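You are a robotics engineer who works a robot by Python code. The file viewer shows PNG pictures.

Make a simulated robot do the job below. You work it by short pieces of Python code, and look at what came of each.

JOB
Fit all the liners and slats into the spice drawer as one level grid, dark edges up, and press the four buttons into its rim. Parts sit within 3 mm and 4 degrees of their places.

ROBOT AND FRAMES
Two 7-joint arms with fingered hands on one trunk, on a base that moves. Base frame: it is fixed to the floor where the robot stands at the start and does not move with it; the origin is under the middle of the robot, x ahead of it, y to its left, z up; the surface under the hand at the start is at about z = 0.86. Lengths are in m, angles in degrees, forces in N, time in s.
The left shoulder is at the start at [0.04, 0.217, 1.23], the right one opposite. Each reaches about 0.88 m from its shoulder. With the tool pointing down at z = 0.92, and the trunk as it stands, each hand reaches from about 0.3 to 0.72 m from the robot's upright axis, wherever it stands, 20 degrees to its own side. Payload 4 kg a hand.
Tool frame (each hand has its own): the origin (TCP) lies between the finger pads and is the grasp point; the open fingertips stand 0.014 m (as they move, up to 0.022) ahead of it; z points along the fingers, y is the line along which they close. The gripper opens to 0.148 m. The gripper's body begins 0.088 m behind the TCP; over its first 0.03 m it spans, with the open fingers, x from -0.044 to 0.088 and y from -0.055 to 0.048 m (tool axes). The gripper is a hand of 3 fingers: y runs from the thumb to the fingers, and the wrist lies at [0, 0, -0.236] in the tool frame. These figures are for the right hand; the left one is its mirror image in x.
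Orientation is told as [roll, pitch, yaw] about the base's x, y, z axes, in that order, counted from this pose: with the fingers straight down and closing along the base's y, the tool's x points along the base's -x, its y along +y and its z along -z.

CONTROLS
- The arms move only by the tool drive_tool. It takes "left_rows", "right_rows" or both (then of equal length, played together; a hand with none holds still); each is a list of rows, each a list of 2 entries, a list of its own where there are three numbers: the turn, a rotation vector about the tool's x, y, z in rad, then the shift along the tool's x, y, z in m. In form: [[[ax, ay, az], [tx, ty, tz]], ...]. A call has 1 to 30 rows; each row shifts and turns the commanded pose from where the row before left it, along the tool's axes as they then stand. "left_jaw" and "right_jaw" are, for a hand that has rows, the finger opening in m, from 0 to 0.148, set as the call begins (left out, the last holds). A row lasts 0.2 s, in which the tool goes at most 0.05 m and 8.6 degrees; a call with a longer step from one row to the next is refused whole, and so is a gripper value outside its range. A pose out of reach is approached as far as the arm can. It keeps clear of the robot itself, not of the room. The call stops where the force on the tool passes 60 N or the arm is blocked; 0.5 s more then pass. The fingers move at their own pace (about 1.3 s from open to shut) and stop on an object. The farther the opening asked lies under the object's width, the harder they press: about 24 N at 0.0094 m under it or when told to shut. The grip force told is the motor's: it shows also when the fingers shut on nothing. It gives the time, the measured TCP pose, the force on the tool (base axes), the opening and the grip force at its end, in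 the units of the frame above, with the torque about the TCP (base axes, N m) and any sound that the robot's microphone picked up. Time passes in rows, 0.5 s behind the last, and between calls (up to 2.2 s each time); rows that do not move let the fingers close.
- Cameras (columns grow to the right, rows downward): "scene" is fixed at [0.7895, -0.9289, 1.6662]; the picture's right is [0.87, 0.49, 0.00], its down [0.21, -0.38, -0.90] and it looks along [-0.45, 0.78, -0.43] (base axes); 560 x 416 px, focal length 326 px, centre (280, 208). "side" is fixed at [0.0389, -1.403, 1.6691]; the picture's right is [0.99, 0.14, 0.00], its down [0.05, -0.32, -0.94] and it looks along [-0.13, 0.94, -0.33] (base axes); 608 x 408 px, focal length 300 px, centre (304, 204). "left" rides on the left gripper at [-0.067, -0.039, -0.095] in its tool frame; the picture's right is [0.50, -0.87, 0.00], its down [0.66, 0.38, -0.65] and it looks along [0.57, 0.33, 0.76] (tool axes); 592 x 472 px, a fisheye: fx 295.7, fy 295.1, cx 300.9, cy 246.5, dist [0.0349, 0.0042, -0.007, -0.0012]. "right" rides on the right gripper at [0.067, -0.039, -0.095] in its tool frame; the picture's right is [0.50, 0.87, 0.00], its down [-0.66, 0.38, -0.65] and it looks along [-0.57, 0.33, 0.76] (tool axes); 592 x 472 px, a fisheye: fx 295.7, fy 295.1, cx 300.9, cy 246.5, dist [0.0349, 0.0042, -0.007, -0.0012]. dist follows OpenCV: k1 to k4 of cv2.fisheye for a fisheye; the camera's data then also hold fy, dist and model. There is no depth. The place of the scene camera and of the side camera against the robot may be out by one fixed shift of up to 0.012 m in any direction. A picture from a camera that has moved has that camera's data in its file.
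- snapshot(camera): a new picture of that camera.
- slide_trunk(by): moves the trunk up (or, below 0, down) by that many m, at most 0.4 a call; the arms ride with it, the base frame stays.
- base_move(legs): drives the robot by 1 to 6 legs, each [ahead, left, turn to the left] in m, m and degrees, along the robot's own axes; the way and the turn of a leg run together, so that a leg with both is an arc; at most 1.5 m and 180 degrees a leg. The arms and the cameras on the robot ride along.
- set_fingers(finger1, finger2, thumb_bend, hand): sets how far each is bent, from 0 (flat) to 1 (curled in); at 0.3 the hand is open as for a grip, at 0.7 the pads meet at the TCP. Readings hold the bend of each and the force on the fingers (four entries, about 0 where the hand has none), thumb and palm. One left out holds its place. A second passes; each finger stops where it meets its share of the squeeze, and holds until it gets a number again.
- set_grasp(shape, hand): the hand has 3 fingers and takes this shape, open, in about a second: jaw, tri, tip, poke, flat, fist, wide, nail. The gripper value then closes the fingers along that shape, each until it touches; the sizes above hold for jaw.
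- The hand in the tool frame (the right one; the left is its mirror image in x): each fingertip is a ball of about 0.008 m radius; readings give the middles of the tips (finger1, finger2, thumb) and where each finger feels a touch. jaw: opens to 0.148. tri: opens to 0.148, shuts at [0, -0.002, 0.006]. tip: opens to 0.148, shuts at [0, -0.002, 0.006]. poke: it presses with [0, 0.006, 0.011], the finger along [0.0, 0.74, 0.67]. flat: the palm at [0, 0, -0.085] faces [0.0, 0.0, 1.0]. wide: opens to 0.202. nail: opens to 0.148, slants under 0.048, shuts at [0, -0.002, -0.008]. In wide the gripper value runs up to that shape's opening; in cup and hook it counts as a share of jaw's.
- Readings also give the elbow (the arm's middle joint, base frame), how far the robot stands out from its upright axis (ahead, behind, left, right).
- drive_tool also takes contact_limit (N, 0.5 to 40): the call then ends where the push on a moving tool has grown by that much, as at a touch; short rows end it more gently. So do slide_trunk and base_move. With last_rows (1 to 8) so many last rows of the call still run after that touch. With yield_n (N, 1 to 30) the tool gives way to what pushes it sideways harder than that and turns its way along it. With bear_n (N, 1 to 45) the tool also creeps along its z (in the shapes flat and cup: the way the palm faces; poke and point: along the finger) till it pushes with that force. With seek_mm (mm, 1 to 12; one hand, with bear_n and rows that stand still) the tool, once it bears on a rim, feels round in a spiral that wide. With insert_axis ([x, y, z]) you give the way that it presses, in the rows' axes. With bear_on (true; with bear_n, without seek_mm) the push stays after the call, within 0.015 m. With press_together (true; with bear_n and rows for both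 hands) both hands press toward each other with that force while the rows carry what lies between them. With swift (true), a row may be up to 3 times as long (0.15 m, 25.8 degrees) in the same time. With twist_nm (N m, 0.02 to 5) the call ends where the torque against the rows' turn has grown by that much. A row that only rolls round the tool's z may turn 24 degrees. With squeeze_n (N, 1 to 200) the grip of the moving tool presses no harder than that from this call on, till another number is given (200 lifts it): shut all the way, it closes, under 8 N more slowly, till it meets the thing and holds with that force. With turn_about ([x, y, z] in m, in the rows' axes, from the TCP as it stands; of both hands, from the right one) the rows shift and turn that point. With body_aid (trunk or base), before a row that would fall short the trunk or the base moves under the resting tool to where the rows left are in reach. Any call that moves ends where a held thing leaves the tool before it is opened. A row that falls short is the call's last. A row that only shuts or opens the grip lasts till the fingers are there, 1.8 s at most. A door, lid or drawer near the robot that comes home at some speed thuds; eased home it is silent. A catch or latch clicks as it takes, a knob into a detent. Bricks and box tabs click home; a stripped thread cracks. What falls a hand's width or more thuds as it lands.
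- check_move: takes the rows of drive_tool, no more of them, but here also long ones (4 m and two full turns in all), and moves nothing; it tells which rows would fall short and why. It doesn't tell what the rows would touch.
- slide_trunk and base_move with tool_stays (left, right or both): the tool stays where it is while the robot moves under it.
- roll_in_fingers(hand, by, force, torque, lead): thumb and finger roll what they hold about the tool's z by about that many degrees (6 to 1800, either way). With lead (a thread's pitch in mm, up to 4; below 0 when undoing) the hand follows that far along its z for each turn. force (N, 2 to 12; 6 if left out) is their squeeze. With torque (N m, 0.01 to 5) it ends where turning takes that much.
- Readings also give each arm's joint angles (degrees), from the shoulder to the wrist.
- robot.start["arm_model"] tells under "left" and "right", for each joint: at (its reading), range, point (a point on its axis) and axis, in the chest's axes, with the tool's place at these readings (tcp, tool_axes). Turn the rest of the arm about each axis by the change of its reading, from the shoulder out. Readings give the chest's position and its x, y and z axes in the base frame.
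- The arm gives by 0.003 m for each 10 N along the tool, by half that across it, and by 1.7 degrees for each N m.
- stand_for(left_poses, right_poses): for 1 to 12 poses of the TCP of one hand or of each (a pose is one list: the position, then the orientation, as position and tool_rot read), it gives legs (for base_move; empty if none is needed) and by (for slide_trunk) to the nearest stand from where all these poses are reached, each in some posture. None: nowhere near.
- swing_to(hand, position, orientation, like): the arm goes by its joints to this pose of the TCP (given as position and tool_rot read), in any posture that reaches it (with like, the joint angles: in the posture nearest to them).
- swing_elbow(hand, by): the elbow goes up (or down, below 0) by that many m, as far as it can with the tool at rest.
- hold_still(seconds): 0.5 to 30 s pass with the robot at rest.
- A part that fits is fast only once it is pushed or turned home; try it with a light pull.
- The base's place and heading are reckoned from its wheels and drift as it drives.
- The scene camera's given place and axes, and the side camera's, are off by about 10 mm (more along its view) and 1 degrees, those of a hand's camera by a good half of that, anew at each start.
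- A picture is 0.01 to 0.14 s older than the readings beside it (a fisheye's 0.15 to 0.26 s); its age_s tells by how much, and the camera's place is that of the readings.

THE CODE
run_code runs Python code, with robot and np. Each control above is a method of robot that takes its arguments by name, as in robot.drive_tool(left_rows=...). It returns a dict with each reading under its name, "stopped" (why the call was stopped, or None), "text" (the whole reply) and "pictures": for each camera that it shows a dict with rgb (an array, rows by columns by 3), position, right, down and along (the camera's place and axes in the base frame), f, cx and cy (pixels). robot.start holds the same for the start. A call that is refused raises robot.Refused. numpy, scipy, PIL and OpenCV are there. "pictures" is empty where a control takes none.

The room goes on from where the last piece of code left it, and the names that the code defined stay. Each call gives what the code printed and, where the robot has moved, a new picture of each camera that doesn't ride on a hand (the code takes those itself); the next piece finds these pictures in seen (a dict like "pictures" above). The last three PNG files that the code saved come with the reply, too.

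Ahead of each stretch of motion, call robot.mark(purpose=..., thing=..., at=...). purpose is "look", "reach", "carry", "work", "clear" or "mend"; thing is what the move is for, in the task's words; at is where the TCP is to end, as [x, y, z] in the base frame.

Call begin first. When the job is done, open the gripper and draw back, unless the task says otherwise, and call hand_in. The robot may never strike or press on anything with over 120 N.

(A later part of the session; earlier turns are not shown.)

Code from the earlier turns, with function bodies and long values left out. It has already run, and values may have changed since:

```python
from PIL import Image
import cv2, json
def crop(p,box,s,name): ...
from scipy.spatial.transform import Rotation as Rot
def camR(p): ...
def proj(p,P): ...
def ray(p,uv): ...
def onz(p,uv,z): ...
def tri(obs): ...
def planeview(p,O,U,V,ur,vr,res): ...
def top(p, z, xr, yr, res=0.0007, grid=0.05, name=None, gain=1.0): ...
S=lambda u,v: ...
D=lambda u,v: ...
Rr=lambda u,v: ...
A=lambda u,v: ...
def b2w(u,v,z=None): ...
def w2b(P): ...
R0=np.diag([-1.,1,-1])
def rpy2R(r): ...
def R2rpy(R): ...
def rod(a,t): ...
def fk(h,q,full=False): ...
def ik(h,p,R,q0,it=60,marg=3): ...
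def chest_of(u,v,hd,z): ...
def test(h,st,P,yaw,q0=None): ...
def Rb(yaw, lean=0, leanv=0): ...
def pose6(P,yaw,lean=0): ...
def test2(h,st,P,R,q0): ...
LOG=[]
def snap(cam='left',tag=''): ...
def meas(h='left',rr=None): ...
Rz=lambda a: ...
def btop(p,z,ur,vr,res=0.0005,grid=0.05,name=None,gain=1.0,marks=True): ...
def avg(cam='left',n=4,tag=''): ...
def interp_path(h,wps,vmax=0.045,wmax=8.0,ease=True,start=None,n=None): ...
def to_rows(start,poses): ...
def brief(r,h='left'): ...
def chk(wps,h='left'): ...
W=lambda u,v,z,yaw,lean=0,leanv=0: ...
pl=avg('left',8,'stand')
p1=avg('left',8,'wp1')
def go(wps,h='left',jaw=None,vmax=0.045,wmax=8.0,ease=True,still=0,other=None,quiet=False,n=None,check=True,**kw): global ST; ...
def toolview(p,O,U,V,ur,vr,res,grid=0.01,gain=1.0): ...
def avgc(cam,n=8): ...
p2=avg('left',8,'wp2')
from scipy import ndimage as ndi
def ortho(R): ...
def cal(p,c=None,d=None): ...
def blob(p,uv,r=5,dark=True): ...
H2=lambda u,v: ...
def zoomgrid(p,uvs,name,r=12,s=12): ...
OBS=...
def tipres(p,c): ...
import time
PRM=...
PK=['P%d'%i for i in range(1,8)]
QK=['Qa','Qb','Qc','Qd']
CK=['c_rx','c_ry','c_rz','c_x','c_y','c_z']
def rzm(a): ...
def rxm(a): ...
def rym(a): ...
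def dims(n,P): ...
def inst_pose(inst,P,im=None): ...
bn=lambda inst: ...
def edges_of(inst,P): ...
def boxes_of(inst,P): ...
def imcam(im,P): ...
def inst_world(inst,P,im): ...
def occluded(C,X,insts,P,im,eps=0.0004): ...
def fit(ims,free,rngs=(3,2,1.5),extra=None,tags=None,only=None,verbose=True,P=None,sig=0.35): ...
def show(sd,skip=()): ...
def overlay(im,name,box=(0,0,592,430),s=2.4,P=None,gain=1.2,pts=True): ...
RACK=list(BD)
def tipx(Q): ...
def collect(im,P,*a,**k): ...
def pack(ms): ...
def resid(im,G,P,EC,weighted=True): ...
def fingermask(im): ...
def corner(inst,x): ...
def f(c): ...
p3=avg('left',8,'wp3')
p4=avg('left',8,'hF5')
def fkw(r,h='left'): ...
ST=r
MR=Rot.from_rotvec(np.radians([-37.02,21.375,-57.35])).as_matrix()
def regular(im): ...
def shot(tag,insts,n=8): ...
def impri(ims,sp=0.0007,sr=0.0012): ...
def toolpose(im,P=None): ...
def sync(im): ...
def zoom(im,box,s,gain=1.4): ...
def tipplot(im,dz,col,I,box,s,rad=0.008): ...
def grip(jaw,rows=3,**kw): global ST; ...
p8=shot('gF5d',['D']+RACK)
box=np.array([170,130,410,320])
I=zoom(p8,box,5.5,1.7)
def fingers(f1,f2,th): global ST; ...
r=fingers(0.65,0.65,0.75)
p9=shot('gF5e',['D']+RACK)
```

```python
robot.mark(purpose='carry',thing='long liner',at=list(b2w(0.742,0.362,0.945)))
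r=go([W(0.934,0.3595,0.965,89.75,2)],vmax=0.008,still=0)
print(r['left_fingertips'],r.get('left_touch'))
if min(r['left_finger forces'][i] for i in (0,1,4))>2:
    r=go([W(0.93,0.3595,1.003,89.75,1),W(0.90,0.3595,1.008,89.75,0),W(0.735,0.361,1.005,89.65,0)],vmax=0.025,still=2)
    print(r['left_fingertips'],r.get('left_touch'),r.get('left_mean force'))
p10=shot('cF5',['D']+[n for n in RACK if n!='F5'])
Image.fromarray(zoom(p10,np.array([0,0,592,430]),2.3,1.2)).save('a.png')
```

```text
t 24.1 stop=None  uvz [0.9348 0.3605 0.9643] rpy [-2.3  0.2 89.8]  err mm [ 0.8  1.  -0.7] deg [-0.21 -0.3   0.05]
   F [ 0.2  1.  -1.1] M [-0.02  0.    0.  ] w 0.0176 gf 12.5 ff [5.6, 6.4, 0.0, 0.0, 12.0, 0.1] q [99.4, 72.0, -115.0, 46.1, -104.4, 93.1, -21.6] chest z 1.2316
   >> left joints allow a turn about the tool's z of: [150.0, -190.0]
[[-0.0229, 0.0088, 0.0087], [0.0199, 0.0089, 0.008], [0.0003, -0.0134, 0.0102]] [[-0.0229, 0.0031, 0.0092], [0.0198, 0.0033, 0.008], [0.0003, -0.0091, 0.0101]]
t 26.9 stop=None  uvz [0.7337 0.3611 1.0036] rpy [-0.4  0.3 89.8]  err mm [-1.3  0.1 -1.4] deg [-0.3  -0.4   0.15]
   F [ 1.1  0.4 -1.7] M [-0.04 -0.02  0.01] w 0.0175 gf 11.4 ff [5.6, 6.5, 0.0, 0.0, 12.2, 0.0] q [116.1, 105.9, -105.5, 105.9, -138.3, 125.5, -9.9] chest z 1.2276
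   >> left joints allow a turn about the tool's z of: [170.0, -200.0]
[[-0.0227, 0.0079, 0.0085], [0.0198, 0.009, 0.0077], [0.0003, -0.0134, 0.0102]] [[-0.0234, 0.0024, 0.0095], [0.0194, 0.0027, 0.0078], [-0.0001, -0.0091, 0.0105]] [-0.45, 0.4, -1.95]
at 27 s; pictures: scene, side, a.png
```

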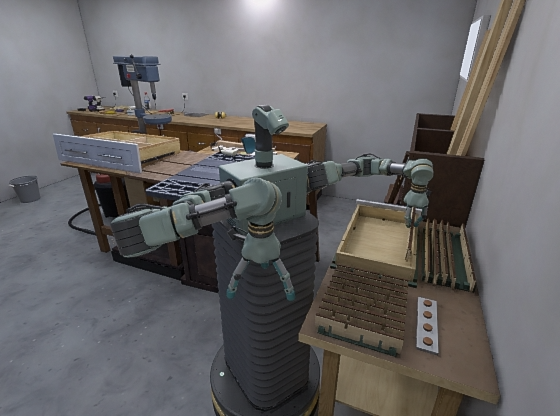

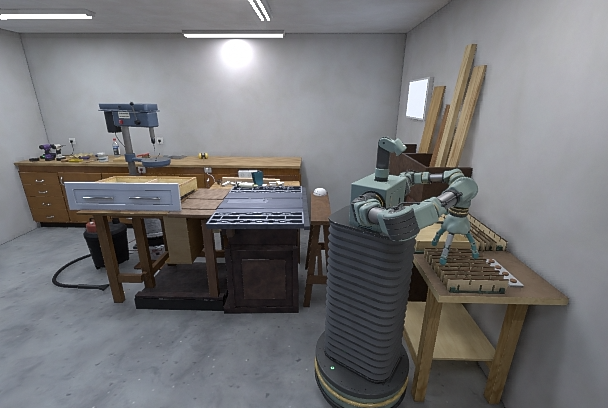

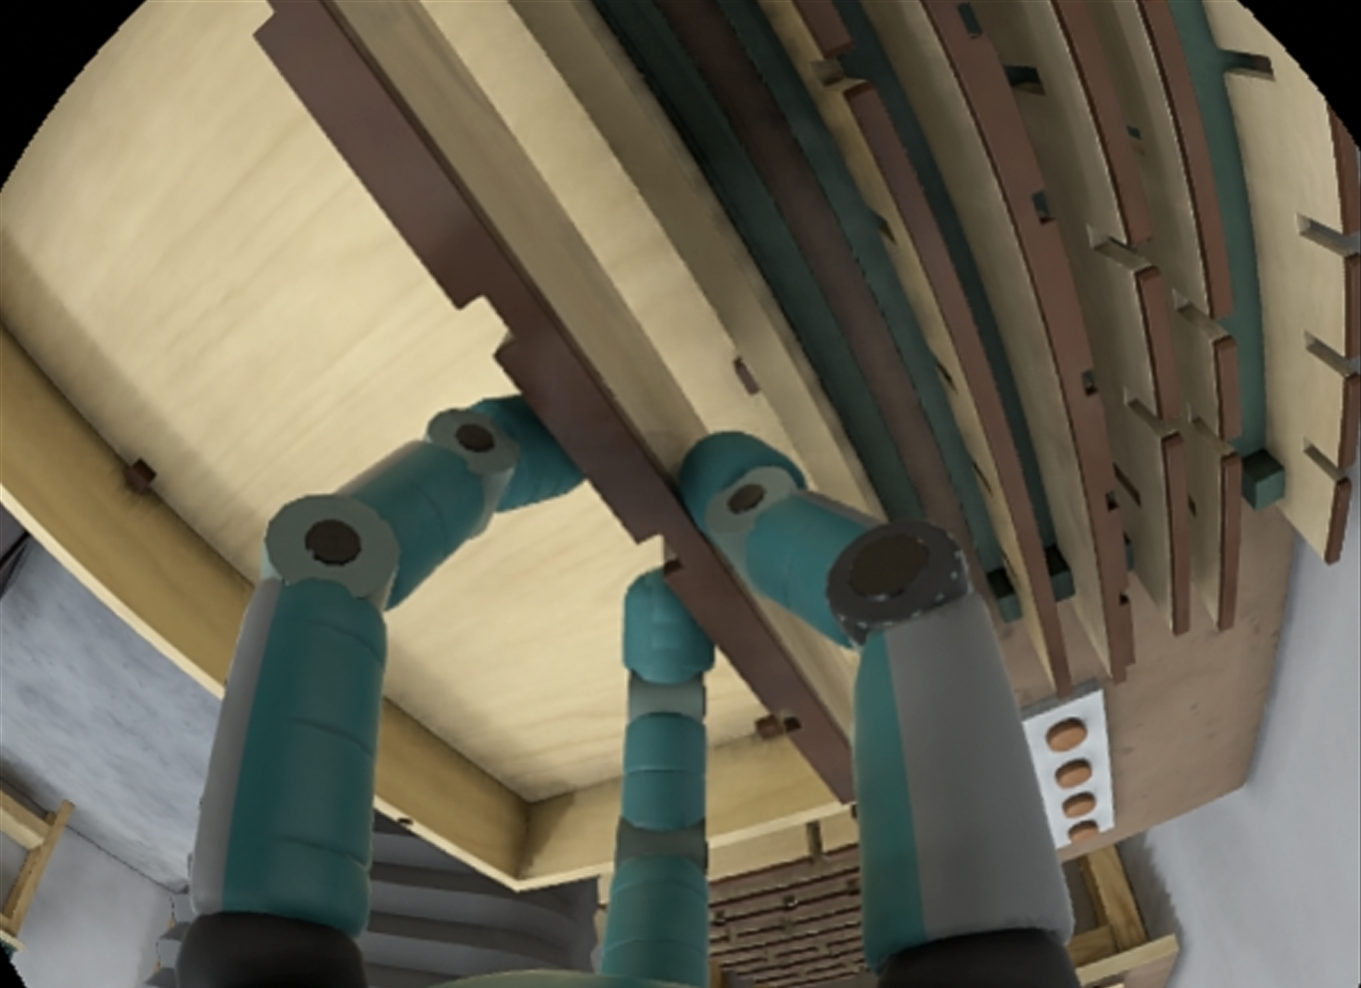

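```python
_edges_of=edges_of
def edges_of(inst,P):
    E=_edges_of(inst,P)
    if inst!='D':
        E=E+[((a[0],a[1],-P['bd']),(b[0],b[1],-P['bd']),'band') for a,b,t in E if t=='top']
    return E
PRM.update(bd=0.0035,eb=0.0,ts=0.008,tl=0.012,sw=0.009,gd=0.005,H=0.060)
def fingermask(im):
    cc=np.array([PRM[k] for k in CK]) if im['cam']=='left' else np.array([PRM.get('r'+k,0) for k in CK])
    q=cal(im,cc); tp,tR=im['tcp']; m=np.zeros((472,592),np.uint8)
    E=[np.array([-0.866,0.5,0]),np.array([0.866,0.5,0]),np.array([0,-1.,0])]
    for i,t in enumerate(im['tips']):
        t=np.array(t); base=E[i]*0.034+[0,0,-0.088]; e=np.r_[(E[i]*0.060-t)[:2],0]; rr=t@E[i]
        e=E[i] if rr>0.04 else e/np.linalg.norm(e); f=np.clip((rr-0.0235)/(0.082-0.0235),0,1)
        if i<2: pts=[t,t+e*(0.0155-0.016*f)+[0,0,-0.016],t+e*(0.028-0.04*f)+[0,0,-0.046-0.008*f],base]
        else: pts=[t,t+e*(0.010-0.011*f)+[0,0,-0.020],t+e*(0.027-0.04*f)+[0,0,-0.046-0.008*f],base]
        for (a,b),rad in zip(zip(pts[:-1],pts[1:]),(0.0115,0.0115,0.0125)):
            for s_ in np.linspace(0,1,12):
                X=tp+tR@(a+(b-a)*s_); uv=proj(q,X)
                if uv[0]>-100: cv2.circle(m,(int(uv[0]),int(uv[1])),int(rad/np.linalg.norm(X-q['position'])*305)+2,1,-1)
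    rgb=im['rgb'].astype(float); teal=(rgb[...,1]>1.35*rgb[...,0])&(rgb[...,2]>1.3*rgb[...,0])&(ndi.binary_dilation(m,iterations=14))
    m|=ndi.binary_dilation(ndi.binary_opening(teal,iterations=2),iterations=3)
    m[415:]=1
    yy,xx=np.mgrid[:472,:592]; m[np.hypot(xx-300.9,yy-246.5)>335]=1; m[:4]=1; m[:,:4]=1; m[:,-4:]=1
    return m>0
_collect2=collect
def collect(im,P,rng=2.5,tags=None,only=None,**k):
    return _collect2(im,P,rng,tags=tags,only=only or im.get('use'),**k)
# lift the whole model and the camera by 5 mm (touch says so)
dz=0.005; c=np.array([PRM[k] for k in CK]); c[3:]+=MR.T@np.array([0,0,-dz]); PRM.update(zip(CK,map(float,c)))
for k in('D_z','D_zf','zr'): PRM[k]+=dz
def newheld(inst,u,v,dz,yaw,roll=0,pitch=0): PRM.update({inst+'_u':u,inst+'_v':v,inst+'_dz':dz,inst+'_yaw':yaw,inst+'_roll':roll,inst+'_pitch':pitch})
def heldfree(inst,sp=0.003,sa=2): return {inst+'_u':sp,inst+'_v':sp,inst+'_dz':sp,inst+'_yaw':sa,inst+'_roll':2*sa,inst+'_pitch':sa}
newheld('F5#a',0.002,-0.0033,0.001,0.)
p10['insts']=['D','F5#a']+[n for n in RACK if n!='F5']; p10['use']=['D','F5#a','F1','F2','F3']
for im in LOG: im.pop('mask',None)
sd=fit([p10],impri([p10],0.002,0.002),rngs=(5,3,2),only=['D','F1','F2','F3']); show(sd)
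sd=fit([p10],heldfree('F5#a'),rngs=(8,5,3,2),only=['F5#a']); show(sd)
overlay(p10,'a.png')
def faceview(im,inst,side,name=None,xr=(-0.25,0.25),res=0.0004,gain=1.3):
    o,R=inst_world(inst,PRM,im); L,T=dims(bn(inst),PRM)
    I=planeview(imcam(im,PRM),o+R[:,1]*side*T/2,R[:,0],R[:,2],xr,(0.01,-0.075),res); I=np.ascontiguousarray(np.clip(I*gain,0,255).astype(np.uint8))
    for x in np.arange(-0.3,0.3,0.02):
        u=int((x-xr[0])/res); cv2.line(I,(u,0),(u,8),(255,255,0),1); cv2.putText(I,'%d'%round(x*1e3),(u-12,20),0,0.35,(255,255,0),1)
    v=int((0.01+PRM['H'])/res); I[v,::6]=(255,0,0)
    if name: Image.fromarray(I).save(name)
    return I
faceview(p10,'F5#a',-1,'b.png',(-0.2,0.1),0.00025);
```

```text
cF5 512 median |r| 0.18 px
i_cF5_0=0.27(0.05)  i_cF5_1=0.30(0.03)  i_cF5_2=-0.17(0.03)  i_cF5_3=-0.58(0.09)  i_cF5_4=-1.54(0.33)  i_cF5_5=-0.10(0.10)
cF5 185 median |r| 0.07 px
F5#a_u=2.52(0.17)  F5#a_v=-1.19(0.13)  F5#a_dz=-0.07(0.28)  F5#a_yaw=-0.92(0.10)  F5#a_roll=3.69(0.08)  F5#a_pitch=1.10(0.22)
at 27 s; pictures: a.png, b.png
```

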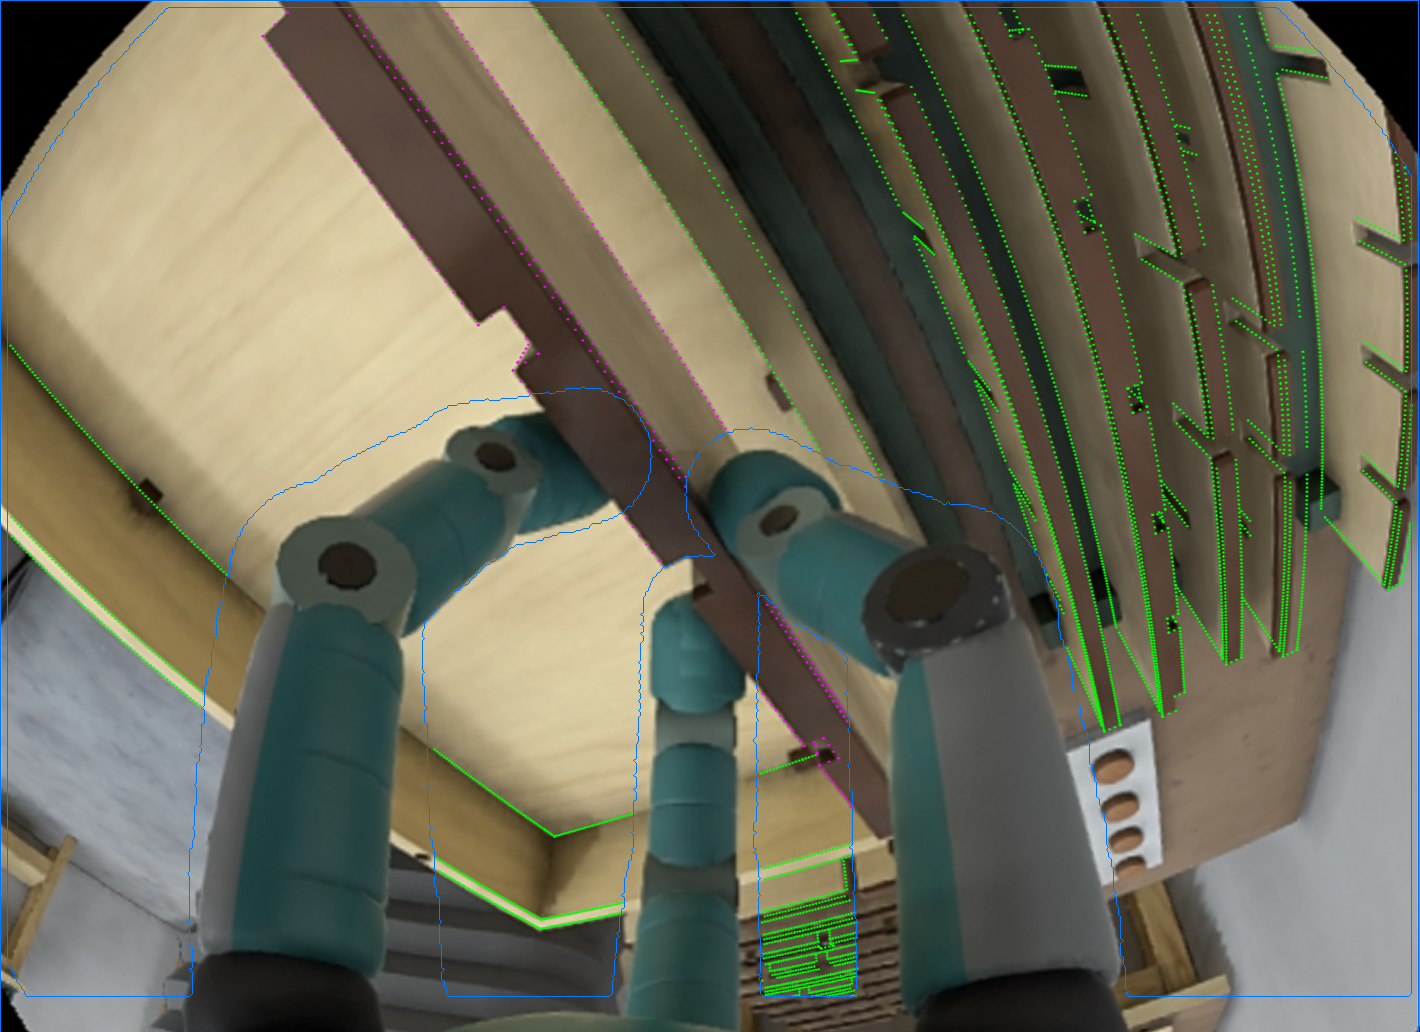

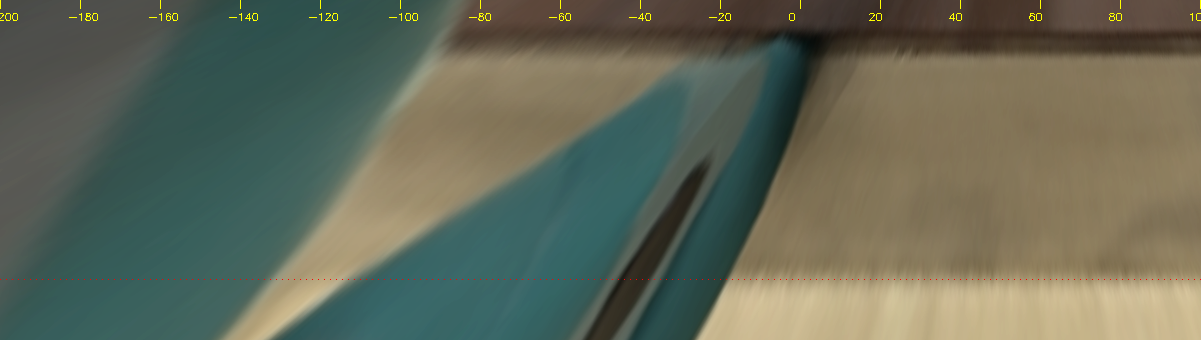

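```python
L_=[faceview(p10,'F2',1,xr=(-0.24,0.24),gain=1.6),faceview(p4,'F5',-1,xr=(-0.24,0.24),gain=2.5),faceview(p3,'F5',-1,xr=(-0.24,0.24),gain=2.5),faceview(p3,'F2',-1,xr=(-0.24,0.24),gain=2.5),faceview(p1,'F2',1,xr=(-0.24,0.24),gain=2)]
Image.fromarray(np.vstack(L_)).save('a.png')
# keys
o,R=inst_pose('D',PRM)
for nm in ('kN','kF','kL'):
    X,e=tri([(imcam(p,PRM),uv) for p,uv in OBS[nm]]); print(nm,R.T@(X-o),e)
print('kR',R.T@(onz(imcam(p1,PRM),H2(718,149),PRM['D_zf']+0.008)-o))
Image.fromarray(zoom(p10,np.array([320,0,520,200]),5,1.5)).save('b.png')
```

```text
kN [-0.1338  0.0791 -0.0557] [array([-0.,  0.]), array([-0. ,  0.1]), array([ 0. , -0.1])]
kF [ 0.1335 -0.037  -0.0585] [array([0., 0.]), array([-0. , -0.1])]
kL [-0.0086  0.2303 -0.0538] [array([-0.2, -0.3]), array([0. , 0.6])]
kR [ 0.0442 -0.2307 -0.0521]
at 27 s; pictures: a.png, b.png
```

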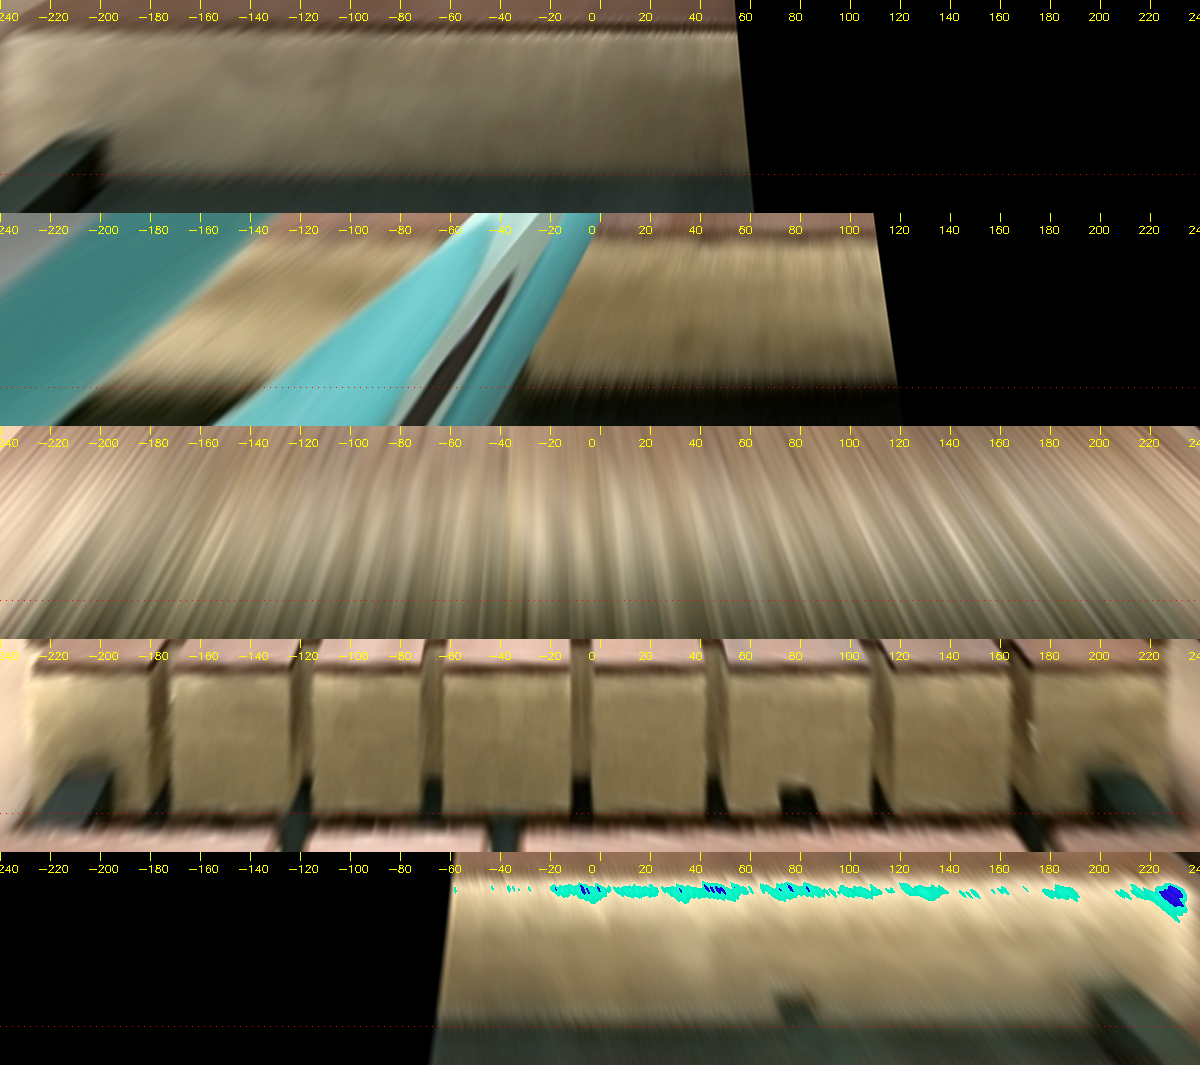

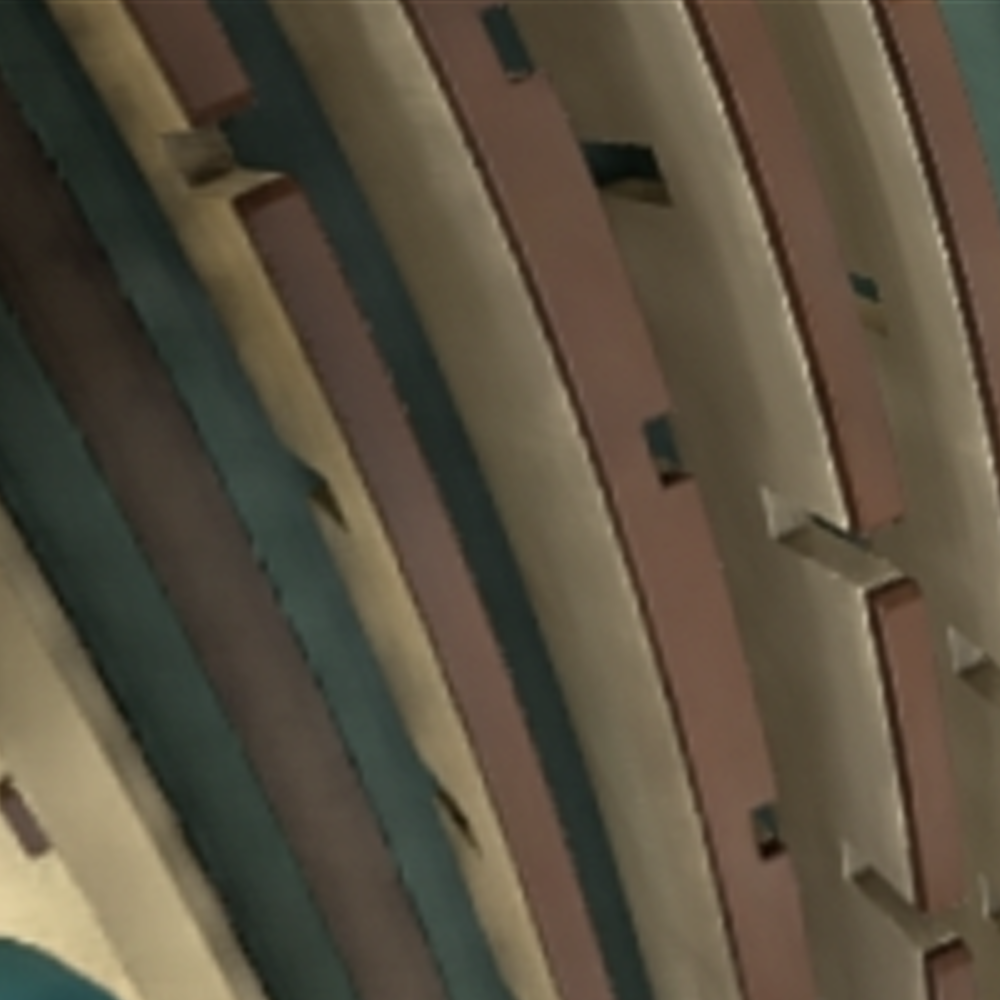

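```python
NOM=dict(ts=(0.008,.0001),tl=(0.012,.0001),sw=(0.009,.0003),gd=(0.005,.0003),D_t=(0.012,.0002),zr=(0.9263,.0006))
TOUCH=[('F5#a',-0.0032,0.009)]
def extra1(Q):
    r=[(Q[k]-m)/s_ for k,(m,s_) in NOM.items()]
    for inst,y,z in TOUCH:
        R=rzm(Q[inst+'_yaw'])@rym(Q[inst+'_pitch'])@rxm(Q[inst+'_roll']); n=R[:,1]; o=np.array([Q[inst+'_u'],Q[inst+'_v'],Q[inst+'_dz']])
        r.append((np.array([0,y,-z])-o)@n/0.0005)
    return np.r_[r,tipx(Q)*0.3]
free={k:0.02 for k in CK[:3]}; free.update({k:0.01 for k in CK[3:]})
free.update(D_u=.005,D_v=.005,D_yaw=1,D_z=.005,D_a=.003,D_b=.005,D_t=.001,D_zf=.005,zr=.005,H=.004,LL=.004,LS=.004,LN=.003,ts=.001,tl=.001,sw=.001,gd=.001,rb=.001,bd=.001,o_u=.004,o_v=.004,o_yaw=.4)
free.update({k:.002 for k in PK+QK})
for n in RACK: free.update({n+'_u':.003,n+'_v':.003,n+'_yaw':0.3,n+'_roll':0.5})
free.update(heldfree('F5#a'))
IMS=[pl,p1,p2,p3,p4,p10]
t0=time.time(); sd=fit(IMS,{**free,**impri(IMS,0.0007,0.0015)},rngs=(2.5,1.8,1.3),extra=extra1); print(time.time()-t0); show(sd); print(tipx(PRM)*2.5)
```

```text
stand 851 median |r| 0.19 px
wp1 825 median |r| 0.10 px
wp2 1259 median |r| 0.12 px
wp3 1204 median |r| 0.13 px
hF5 1022 median |r| 0.15 px
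cF5 772 median |r| 0.12 px
104.23424744606018
c_rx=0.03(0.04)  c_ry=-0.33(0.06)  c_rz=0.19(0.07)  c_x=7.97(0.47)  c_y=1.53(0.53)  c_z=-4.61(0.77)  D_u=615.11(0.52)  D_v=364.99(0.64)  D_yaw=-0.31(0.07)  D_z=932.78(0.57)  D_a=139.52(0.24)  D_b=239.02(0.45)  D_t=11.80(0.08)  D_zf=872.37(0.60)  zr=926.01(0.56)  H=59.21(0.23)  LL=477.18(1.10)  LS=461.83(0.89)  LN=263.05(0.59)  ts=7.69(0.04)  tl=11.78(0.05)  sw=9.07(0.10)  gd=5.04(0.08)  rb=12.25(0.52)  bd=4.39(0.08)  o_u=0.28(0.75)  o_v=-2.83(0.71)  o_yaw=0.00(0.07)  P1=167.42(0.42)  P2=111.61(0.32)  P3=45.88(0.26)  P4=-7.94(0.27)  P5=-67.64(0.30)  P6=-119.50(0.35)  P7=-175.40(0.43)  Qa=-81.85(0.34)  Qb=-33.94(0.31)  Qc=15.85(0.36)  Qd=71.54(0.41)  F1_u=814.14(0.47)  F1_v=363.83(0.61)  F1_yaw=89.69(0.07)  F1_roll=-0.08(0.10)  F2_u=845.00(0.48)  F2_v=363.76(0.59)  F2_yaw=89.71(0.07)  F2_roll=-0.04(0.09)  F3_u=876.72(0.50)  F3_v=374.17(0.63)  F3_yaw=269.69(0.07)  F3_roll=0.18(0.09)  F4_u=907.40(0.51)  F4_v=360.18(0.62)  F4_yaw=89.70(0.07)  F4_roll=-0.25(0.08)  F5_u=937.63(0.53)  F5_v=363.24(0.62)  F5_yaw=89.67(0.07)  F5_roll=-0.21(0.11)  F6_u=969.40(0.56)  F6_v=369.85(0.75)  F6_yaw=89.67(0.07)  F6_roll=0.04(0.10)  N1_u=613.62(3.00)  N1_v=-241.24(3.00)  N1_yaw=-0.00(0.30)  N1_roll=-0.00(0.50)  N2_u=612.35(0.99)  N2_v=-204.49(1.12)  N2_yaw=0.00(0.29)  N2_roll=-0.05(0.48)  N3_u=612.56(0.81)  N3_v=-168.72(0.90)  N3_yaw=-0.03(0.25)  N3_roll=-0.17(0.45)  N4_u=612.64(0.83)  N4_v=-132.84(0.85)  N4_yaw=0.00(0.23)  N4_roll=-0.44(0.40)  N5_u=612.79(0.87)  N5_v=-96.69(0.72)  N5_yaw=179.88(0.15)  N5_roll=0.58(0.32)  N6_u=613.01(0.76)  N6_v=-61.18(0.67)  N6_yaw=-0.18(0.13)  N6_roll=-0.04(0.49)  N7_u=613.04(0.67)  N7_v=-25.16(0.64)  N7_yaw=179.67(0.11)  N7_roll=-0.25(0.23)  N8_u=613.22(0.66)  N8_v=10.56(0.62)  N8_yaw=-0.19(0.11)  N8_roll=-0.15(0.32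)  N9_u=613.30(0.63)  N9_v=46.46(0.60)  N9_yaw=179.75(0.11)  N9_roll=0.15(0.24)  F5#a_u=3.63(0.62)  F5#a_v=-2.48(0.38)  F5#a_dz=-0.85(0.71)  F5#a_yaw=-0.95(0.13)  F5#a_roll=3.45(0.10)  F5#a_pitch=0.96(0.24)  i_stand_0=-0.03(0.06)  i_stand_1=0.02(0.06)  i_stand_2=0.02(0.05)  i_stand_3=0.12(0.54)  i_stand_4=-0.52(0.53)  i_stand_5=0.20(0.42)  i_wp1_0=0.04(0.05)  i_wp1_1=-0.00(0.06)  i_wp1_2=-0.04(0.05)  i_wp1_3=0.61(0.47)  i_wp1_4=0.95(0.46)  i_wp1_5=0.43(0.36)  i_wp2_0=0.01(0.05)  i_wp2_1=0.22(0.05)  i_wp2_2=0.00(0.05)  i_wp2_3=-0.75(0.52)  i_wp2_4=-0.40(0.53)  i_wp2_5=0.87(0.32)  i_wp3_0=-0.09(0.05)  i_wp3_1=0.00(0.05)  i_wp3_2=-0.04(0.05)  i_wp3_3=0.08(0.51)  i_wp3_4=1.48(0.47)  i_wp3_5=-0.75(0.33)  i_hF5_0=0.11(0.05)  i_hF5_1=-0.00(0.05)  i_hF5_2=0.06(0.05)  i_hF5_3=0.12(0.46)  i_hF5_4=-0.85(0.45)  i_hF5_5=-0.75(0.35)  i_cF5_0=0.12(0.05)  i_cF5_1=-0.04(0.05)  i_cF5_2=0.00(0.05)  i_cF5_3=-0.76(0.43)  i_cF5_4=-0.69(0.45)  i_cF5_5=0.48(0.33)
[-0.1219 -0.3157 -0.9654 -8.9134 -2.409   1.0082  2.7789 -4.0711 -0.3524 -6.5076 -5.9433 -0.6864 -1.7003 -4.2789 -0.134  -9.6828  1.4225  0.4856]
at 27 s; pictures: none, as the robot has not moved
```

```python
def heldT(inst,P=None):
    P=P or PRM
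    return R0@np.array([P[inst+'_u'],P[inst+'_v'],P[inst+'_dz']]),R0@rzm(P[inst+'_yaw'])@rym(P[inst+'_pitch'])@rxm(P[inst+'_roll'])
def DB(a,b,z,yaw,roll=0,pitch=0):
    """a board's pose from drawer coordinates (a along u, b along v from its middle; z of its top above the rim)"""
    o,R=inst_pose('D',PRM); return o+R@np.array([a,b,z]),R@rzm(yaw)@rym(pitch)@rxm(roll)
def TP(inst,pose):
    t,Rh=heldT(inst); o,R=pose; Rt=R@Rh.T; return o-Rt@t,Rt
def inD(inst,im):
    o,R=inst_world(inst,PRM,im); oD,RD=inst_pose('D',PRM); x=RD.T@(o-oD); M=RD.T@R; yaw,pitch,roll=Rot.from_matrix(M).as_euler('ZYX',degrees=True)
    L,T=dims(bn(inst),PRM); ends=[x+M@np.array([s*L/2,0,-PRM['H']]) for s in(-1,1)]
    print(inst,'in the drawer: mm',np.round(x*1e3,2),'yaw %.2f pitch %.2f roll %.2f'%(yaw,pitch,roll),' bottom ends',np.round(ends[0]*1e3,1),np.round(ends[1]*1e3,1)); return x,(yaw,pitch,roll)
sync(p10); inD('F5#a',p10)
aF=PRM['D_a']-0.006
r=go([TP('F5#a',DB(0.092,0,0.068,97.5)),TP('F5#a',DB(0.092,0,0.040,97.5))],vmax=0.012,wmax=3,still=1,contact_limit=4)
print(r['left_fingertips'],r.get('left_touch'),r.get('left_mean force'))
def copyheld(a,b):
    for k in('_u','_v','_dz','_yaw','_roll','_pitch'): PRM[b+k]=PRM[a+k]
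def locate(im,held,scene,sp=0.0015,rng0=5,name='a.png',hs=(0.003,2)):
    sd=fit([im],impri([im],sp,0.002),rngs=(rng0,3,2,1.3),only=scene); show(sd)
    if held:
        sd=fit([im],heldfree(held,*hs),rngs=(rng0,3,2,1.3),only=[held]); show(sd); inD(held,im)
    if name: overlay(im,name)
copyheld('F5#a','F5#b')
p11=shot('cF5b',['D','F5#b']+[n for n in RACK if n!='F5']); locate(p11,'F5#b',['D','F1','F2','F3'])
```

```text
sync: moved the commanded pose by [-1.5  0.5 -1. ] [-0.14 -0.39  0.12]
F5#a in the drawer: mm [120.93   0.78  70.34] yaw 89.13 pitch 1.09 roll 3.06  bottom ends [ 114.1 -238.8   15.8] [121.4 238.2   6.7]
t 29.6 stop=None  uvz [0.7054 0.3603 0.9735] rpy [-3.4 -0.8 97.9]  err mm [ 0.3 -0.3  0.1] deg [-0.11  0.05 -0.29]
   F [-0.3  0.1 -1.9] M [-0.05  0.04  0.03] w 0.0174 gf 12.3 ff [5.5, 6.6, 0.0, 0.1, 12.1, 0.1] q [118.5, 112.2, -111.0, 115.2, -141.5, 120.6, 4.5] chest z 1.2293
   >> left joints allow a turn about the tool's z of: [190.0, -180.0]
[[-0.0227, 0.0079, 0.0085], [0.0198, 0.009, 0.0077], [0.0003, -0.0134, 0.0102]] [[-0.0236, 0.0032, 0.0086], [0.019, 0.0033, 0.0081], [0.0006, -0.0091, 0.0099]] None
cF5b 782 median |r| 0.18 px
i_cF5b_0=0.03(0.04)  i_cF5b_1=0.11(0.02)  i_cF5b_2=0.00(0.03)  i_cF5b_3=-0.35(0.08)  i_cF5b_4=-0.12(0.21)  i_cF5b_5=2.35(0.07)
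cF5b 204 median |r| 0.07 px
F5#b_u=3.68(0.15)  F5#b_v=-2.55(0.10)  F5#b_dz=-0.94(0.23)  F5#b_yaw=-1.01(0.09)  F5#b_roll=3.65(0.08)  F5#b_pitch=1.03(0.20)
F5#b in the drawer: mm [92.26  0.38 41.93] yaw 97.14 pitch 0.06 roll 0.38  bottom ends [ 121.5 -236.5  -17. ] [ 62.2 237.  -17.5]
at 30 s; pictures: scene, side, a.png
```

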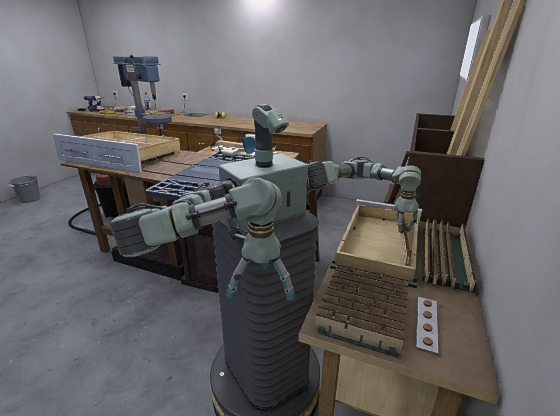

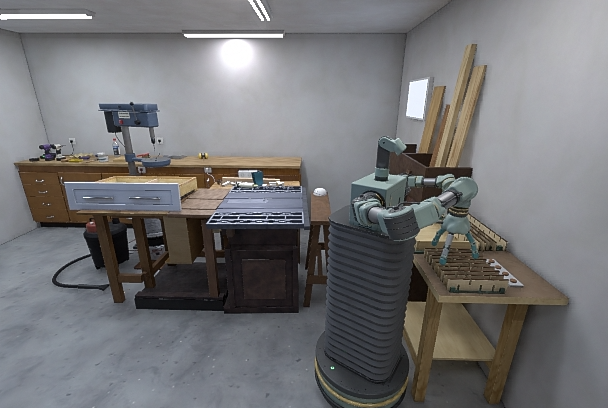

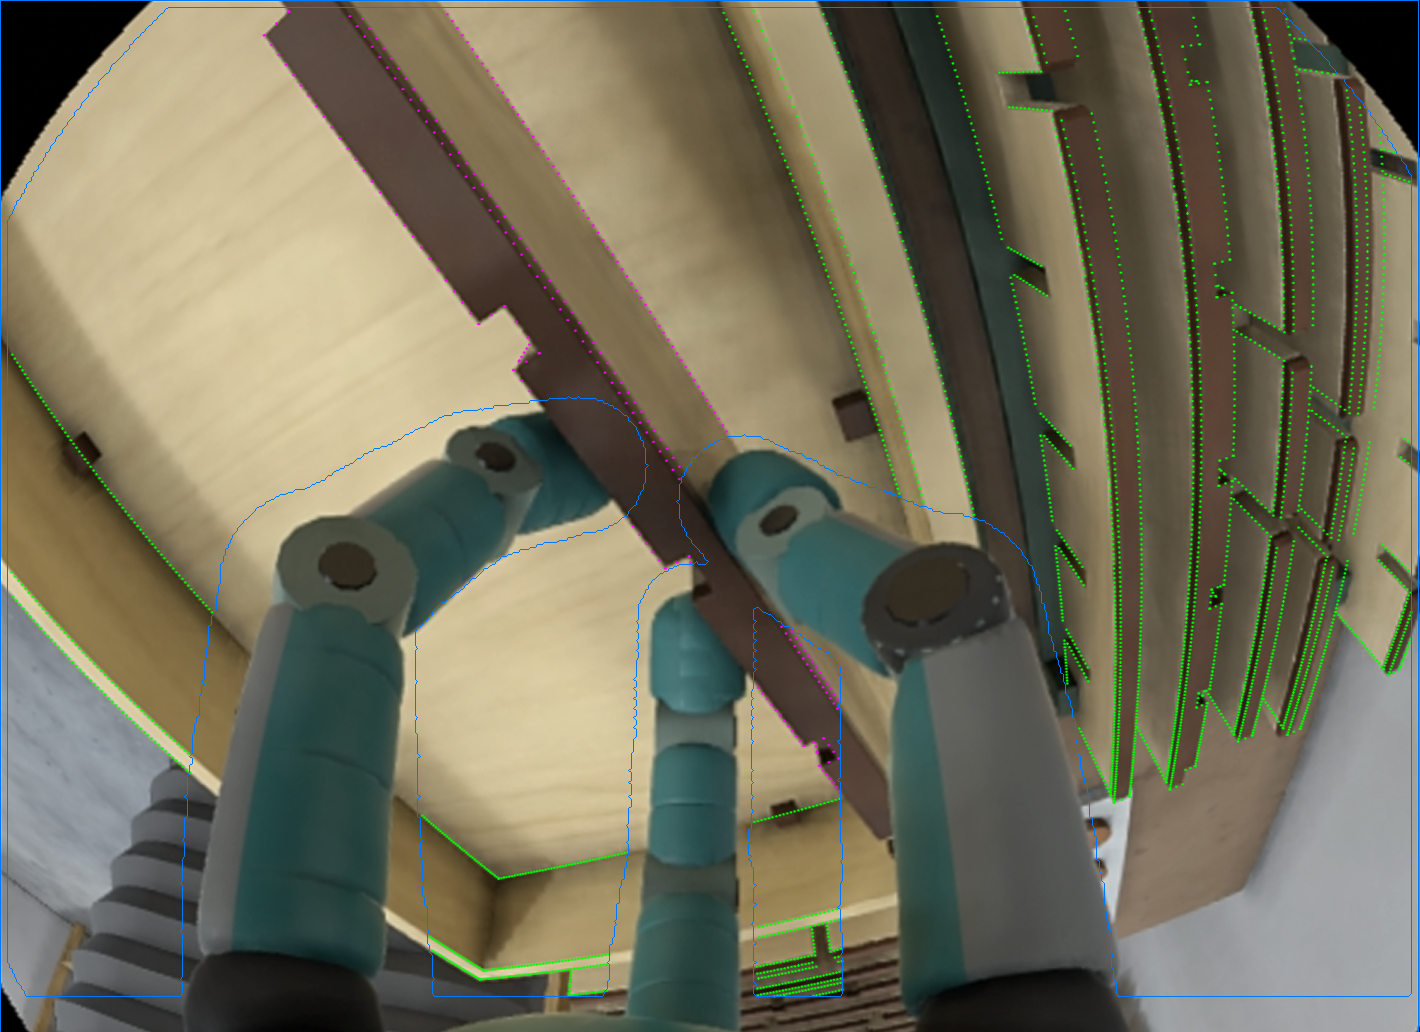

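```python
sync(p11)
r=go([TP('F5#b',DB(aF-0.006,0,0.028,90,-1.3)),TP('F5#b',DB(aF-0.0013,0,0.025,90,-1.3))],vmax=0.008,wmax=1.5,contact_limit=5)
if not r['stopped']:
    r=go([TP('F5#b',DB(aF-0.0013,0,0.016,90,-1.3))],vmax=0.0015,ease=False,contact_limit=2.5)
print(r['left_fingertips'],r.get('left_touch'),r.get('left_mean force'))
copyheld('F5#b','F5#c')
p12=shot('cF5c',['D','F5#c']+[n for n in RACK if n!='F5']); locate(p12,'F5#c',['D','F1','F2','F3'])
Image.fromarray(zoom(p12,np.array([80,0,480,380]),3,1.2)).save('b.png')
```

```text
sync: moved the commanded pose by [0.2 0.3 2. ] [-0.01  0.18 -0.3 ]
t 31.9 stop=None  uvz [0.7452 0.3602 0.9569] rpy [-5.  -0.9 91. ]  err mm [ 0.4 -0.4 -1.5] deg [-0.04 -0.04  0.22]
   F [ 0.2 -0.9 -1.6] M [ 0.    0.02 -0.02] w 0.0173 gf 12.4 ff [5.6, 6.7, 0.0, 0.0, 12.2, 0.1] q [120.1, 108.1, -116.8, 108.1, -137.7, 110.9, 0.6] chest z 1.2293
   >> left joints allow a turn about the tool's z of: [180.0, -190.0]
t 33.8 stop=stopped in row 6 (left hand): the force on the tool changed by as much as was asked; the commanded pose now lies on the row's line, as far along as the tool got  uvz [0.7445 0.3613 0.9504] rpy [-5.3 -0.9 90.9]  err mm [-0.3  0.7  1. ] deg [-0.04 -0.34  0.11]
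   F [ 0.  -0.8  0.9] M [-0.05 -0.03 -0.03] w 0.017 gf 14.4 ff [5.8, 7.0, 0.0, 0.0, 15.8, 0.1] q [120.1, 108.2, -117.9, 107.8, -137.3, 109.3, 1.2] chest z 1.23
   >> left joints allow a turn about the tool's z of: [180.0, -190.0]
   >> stopped in row 6 (left hand): the force on the tool changed by as much as was asked; the commanded pose now lies on the row's line, as far along as the tool got
[[-0.0227, 0.0079, 0.0085], [0.0198, 0.009, 0.0077], [-0.0004, -0.0137, 0.0107]] [[-0.0226, 0.0034, 0.0102], [0.019, 0.0042, 0.0089], [0.0007, -0.0095, 0.0119]] None
cF5c 667 median |r| 0.19 px
i_cF5c_0=0.01(0.04)  i_cF5c_1=0.07(0.02)  i_cF5c_2=0.05(0.03)  i_cF5c_3=-0.09(0.06)  i_cF5c_4=-0.43(0.19)  i_cF5c_5=1.24(0.08)
cF5c 154 median |r| 0.10 px
F5#c_u=3.49(0.22)  F5#c_v=-2.31(0.14)  F5#c_dz=-1.23(0.33)  F5#c_yaw=-1.15(0.12)  F5#c_roll=-0.34(0.86)  F5#c_pitch=1.19(0.27)
F5#c in the drawer: mm [132.22   0.18  17.11] yaw 90.01 pitch 0.07 roll -5.46  bottom ends [ 137.9 -238.5  -41.5] [137.8 238.7 -42.1]
at 34 s; pictures: scene, side, a.png, b.png
```

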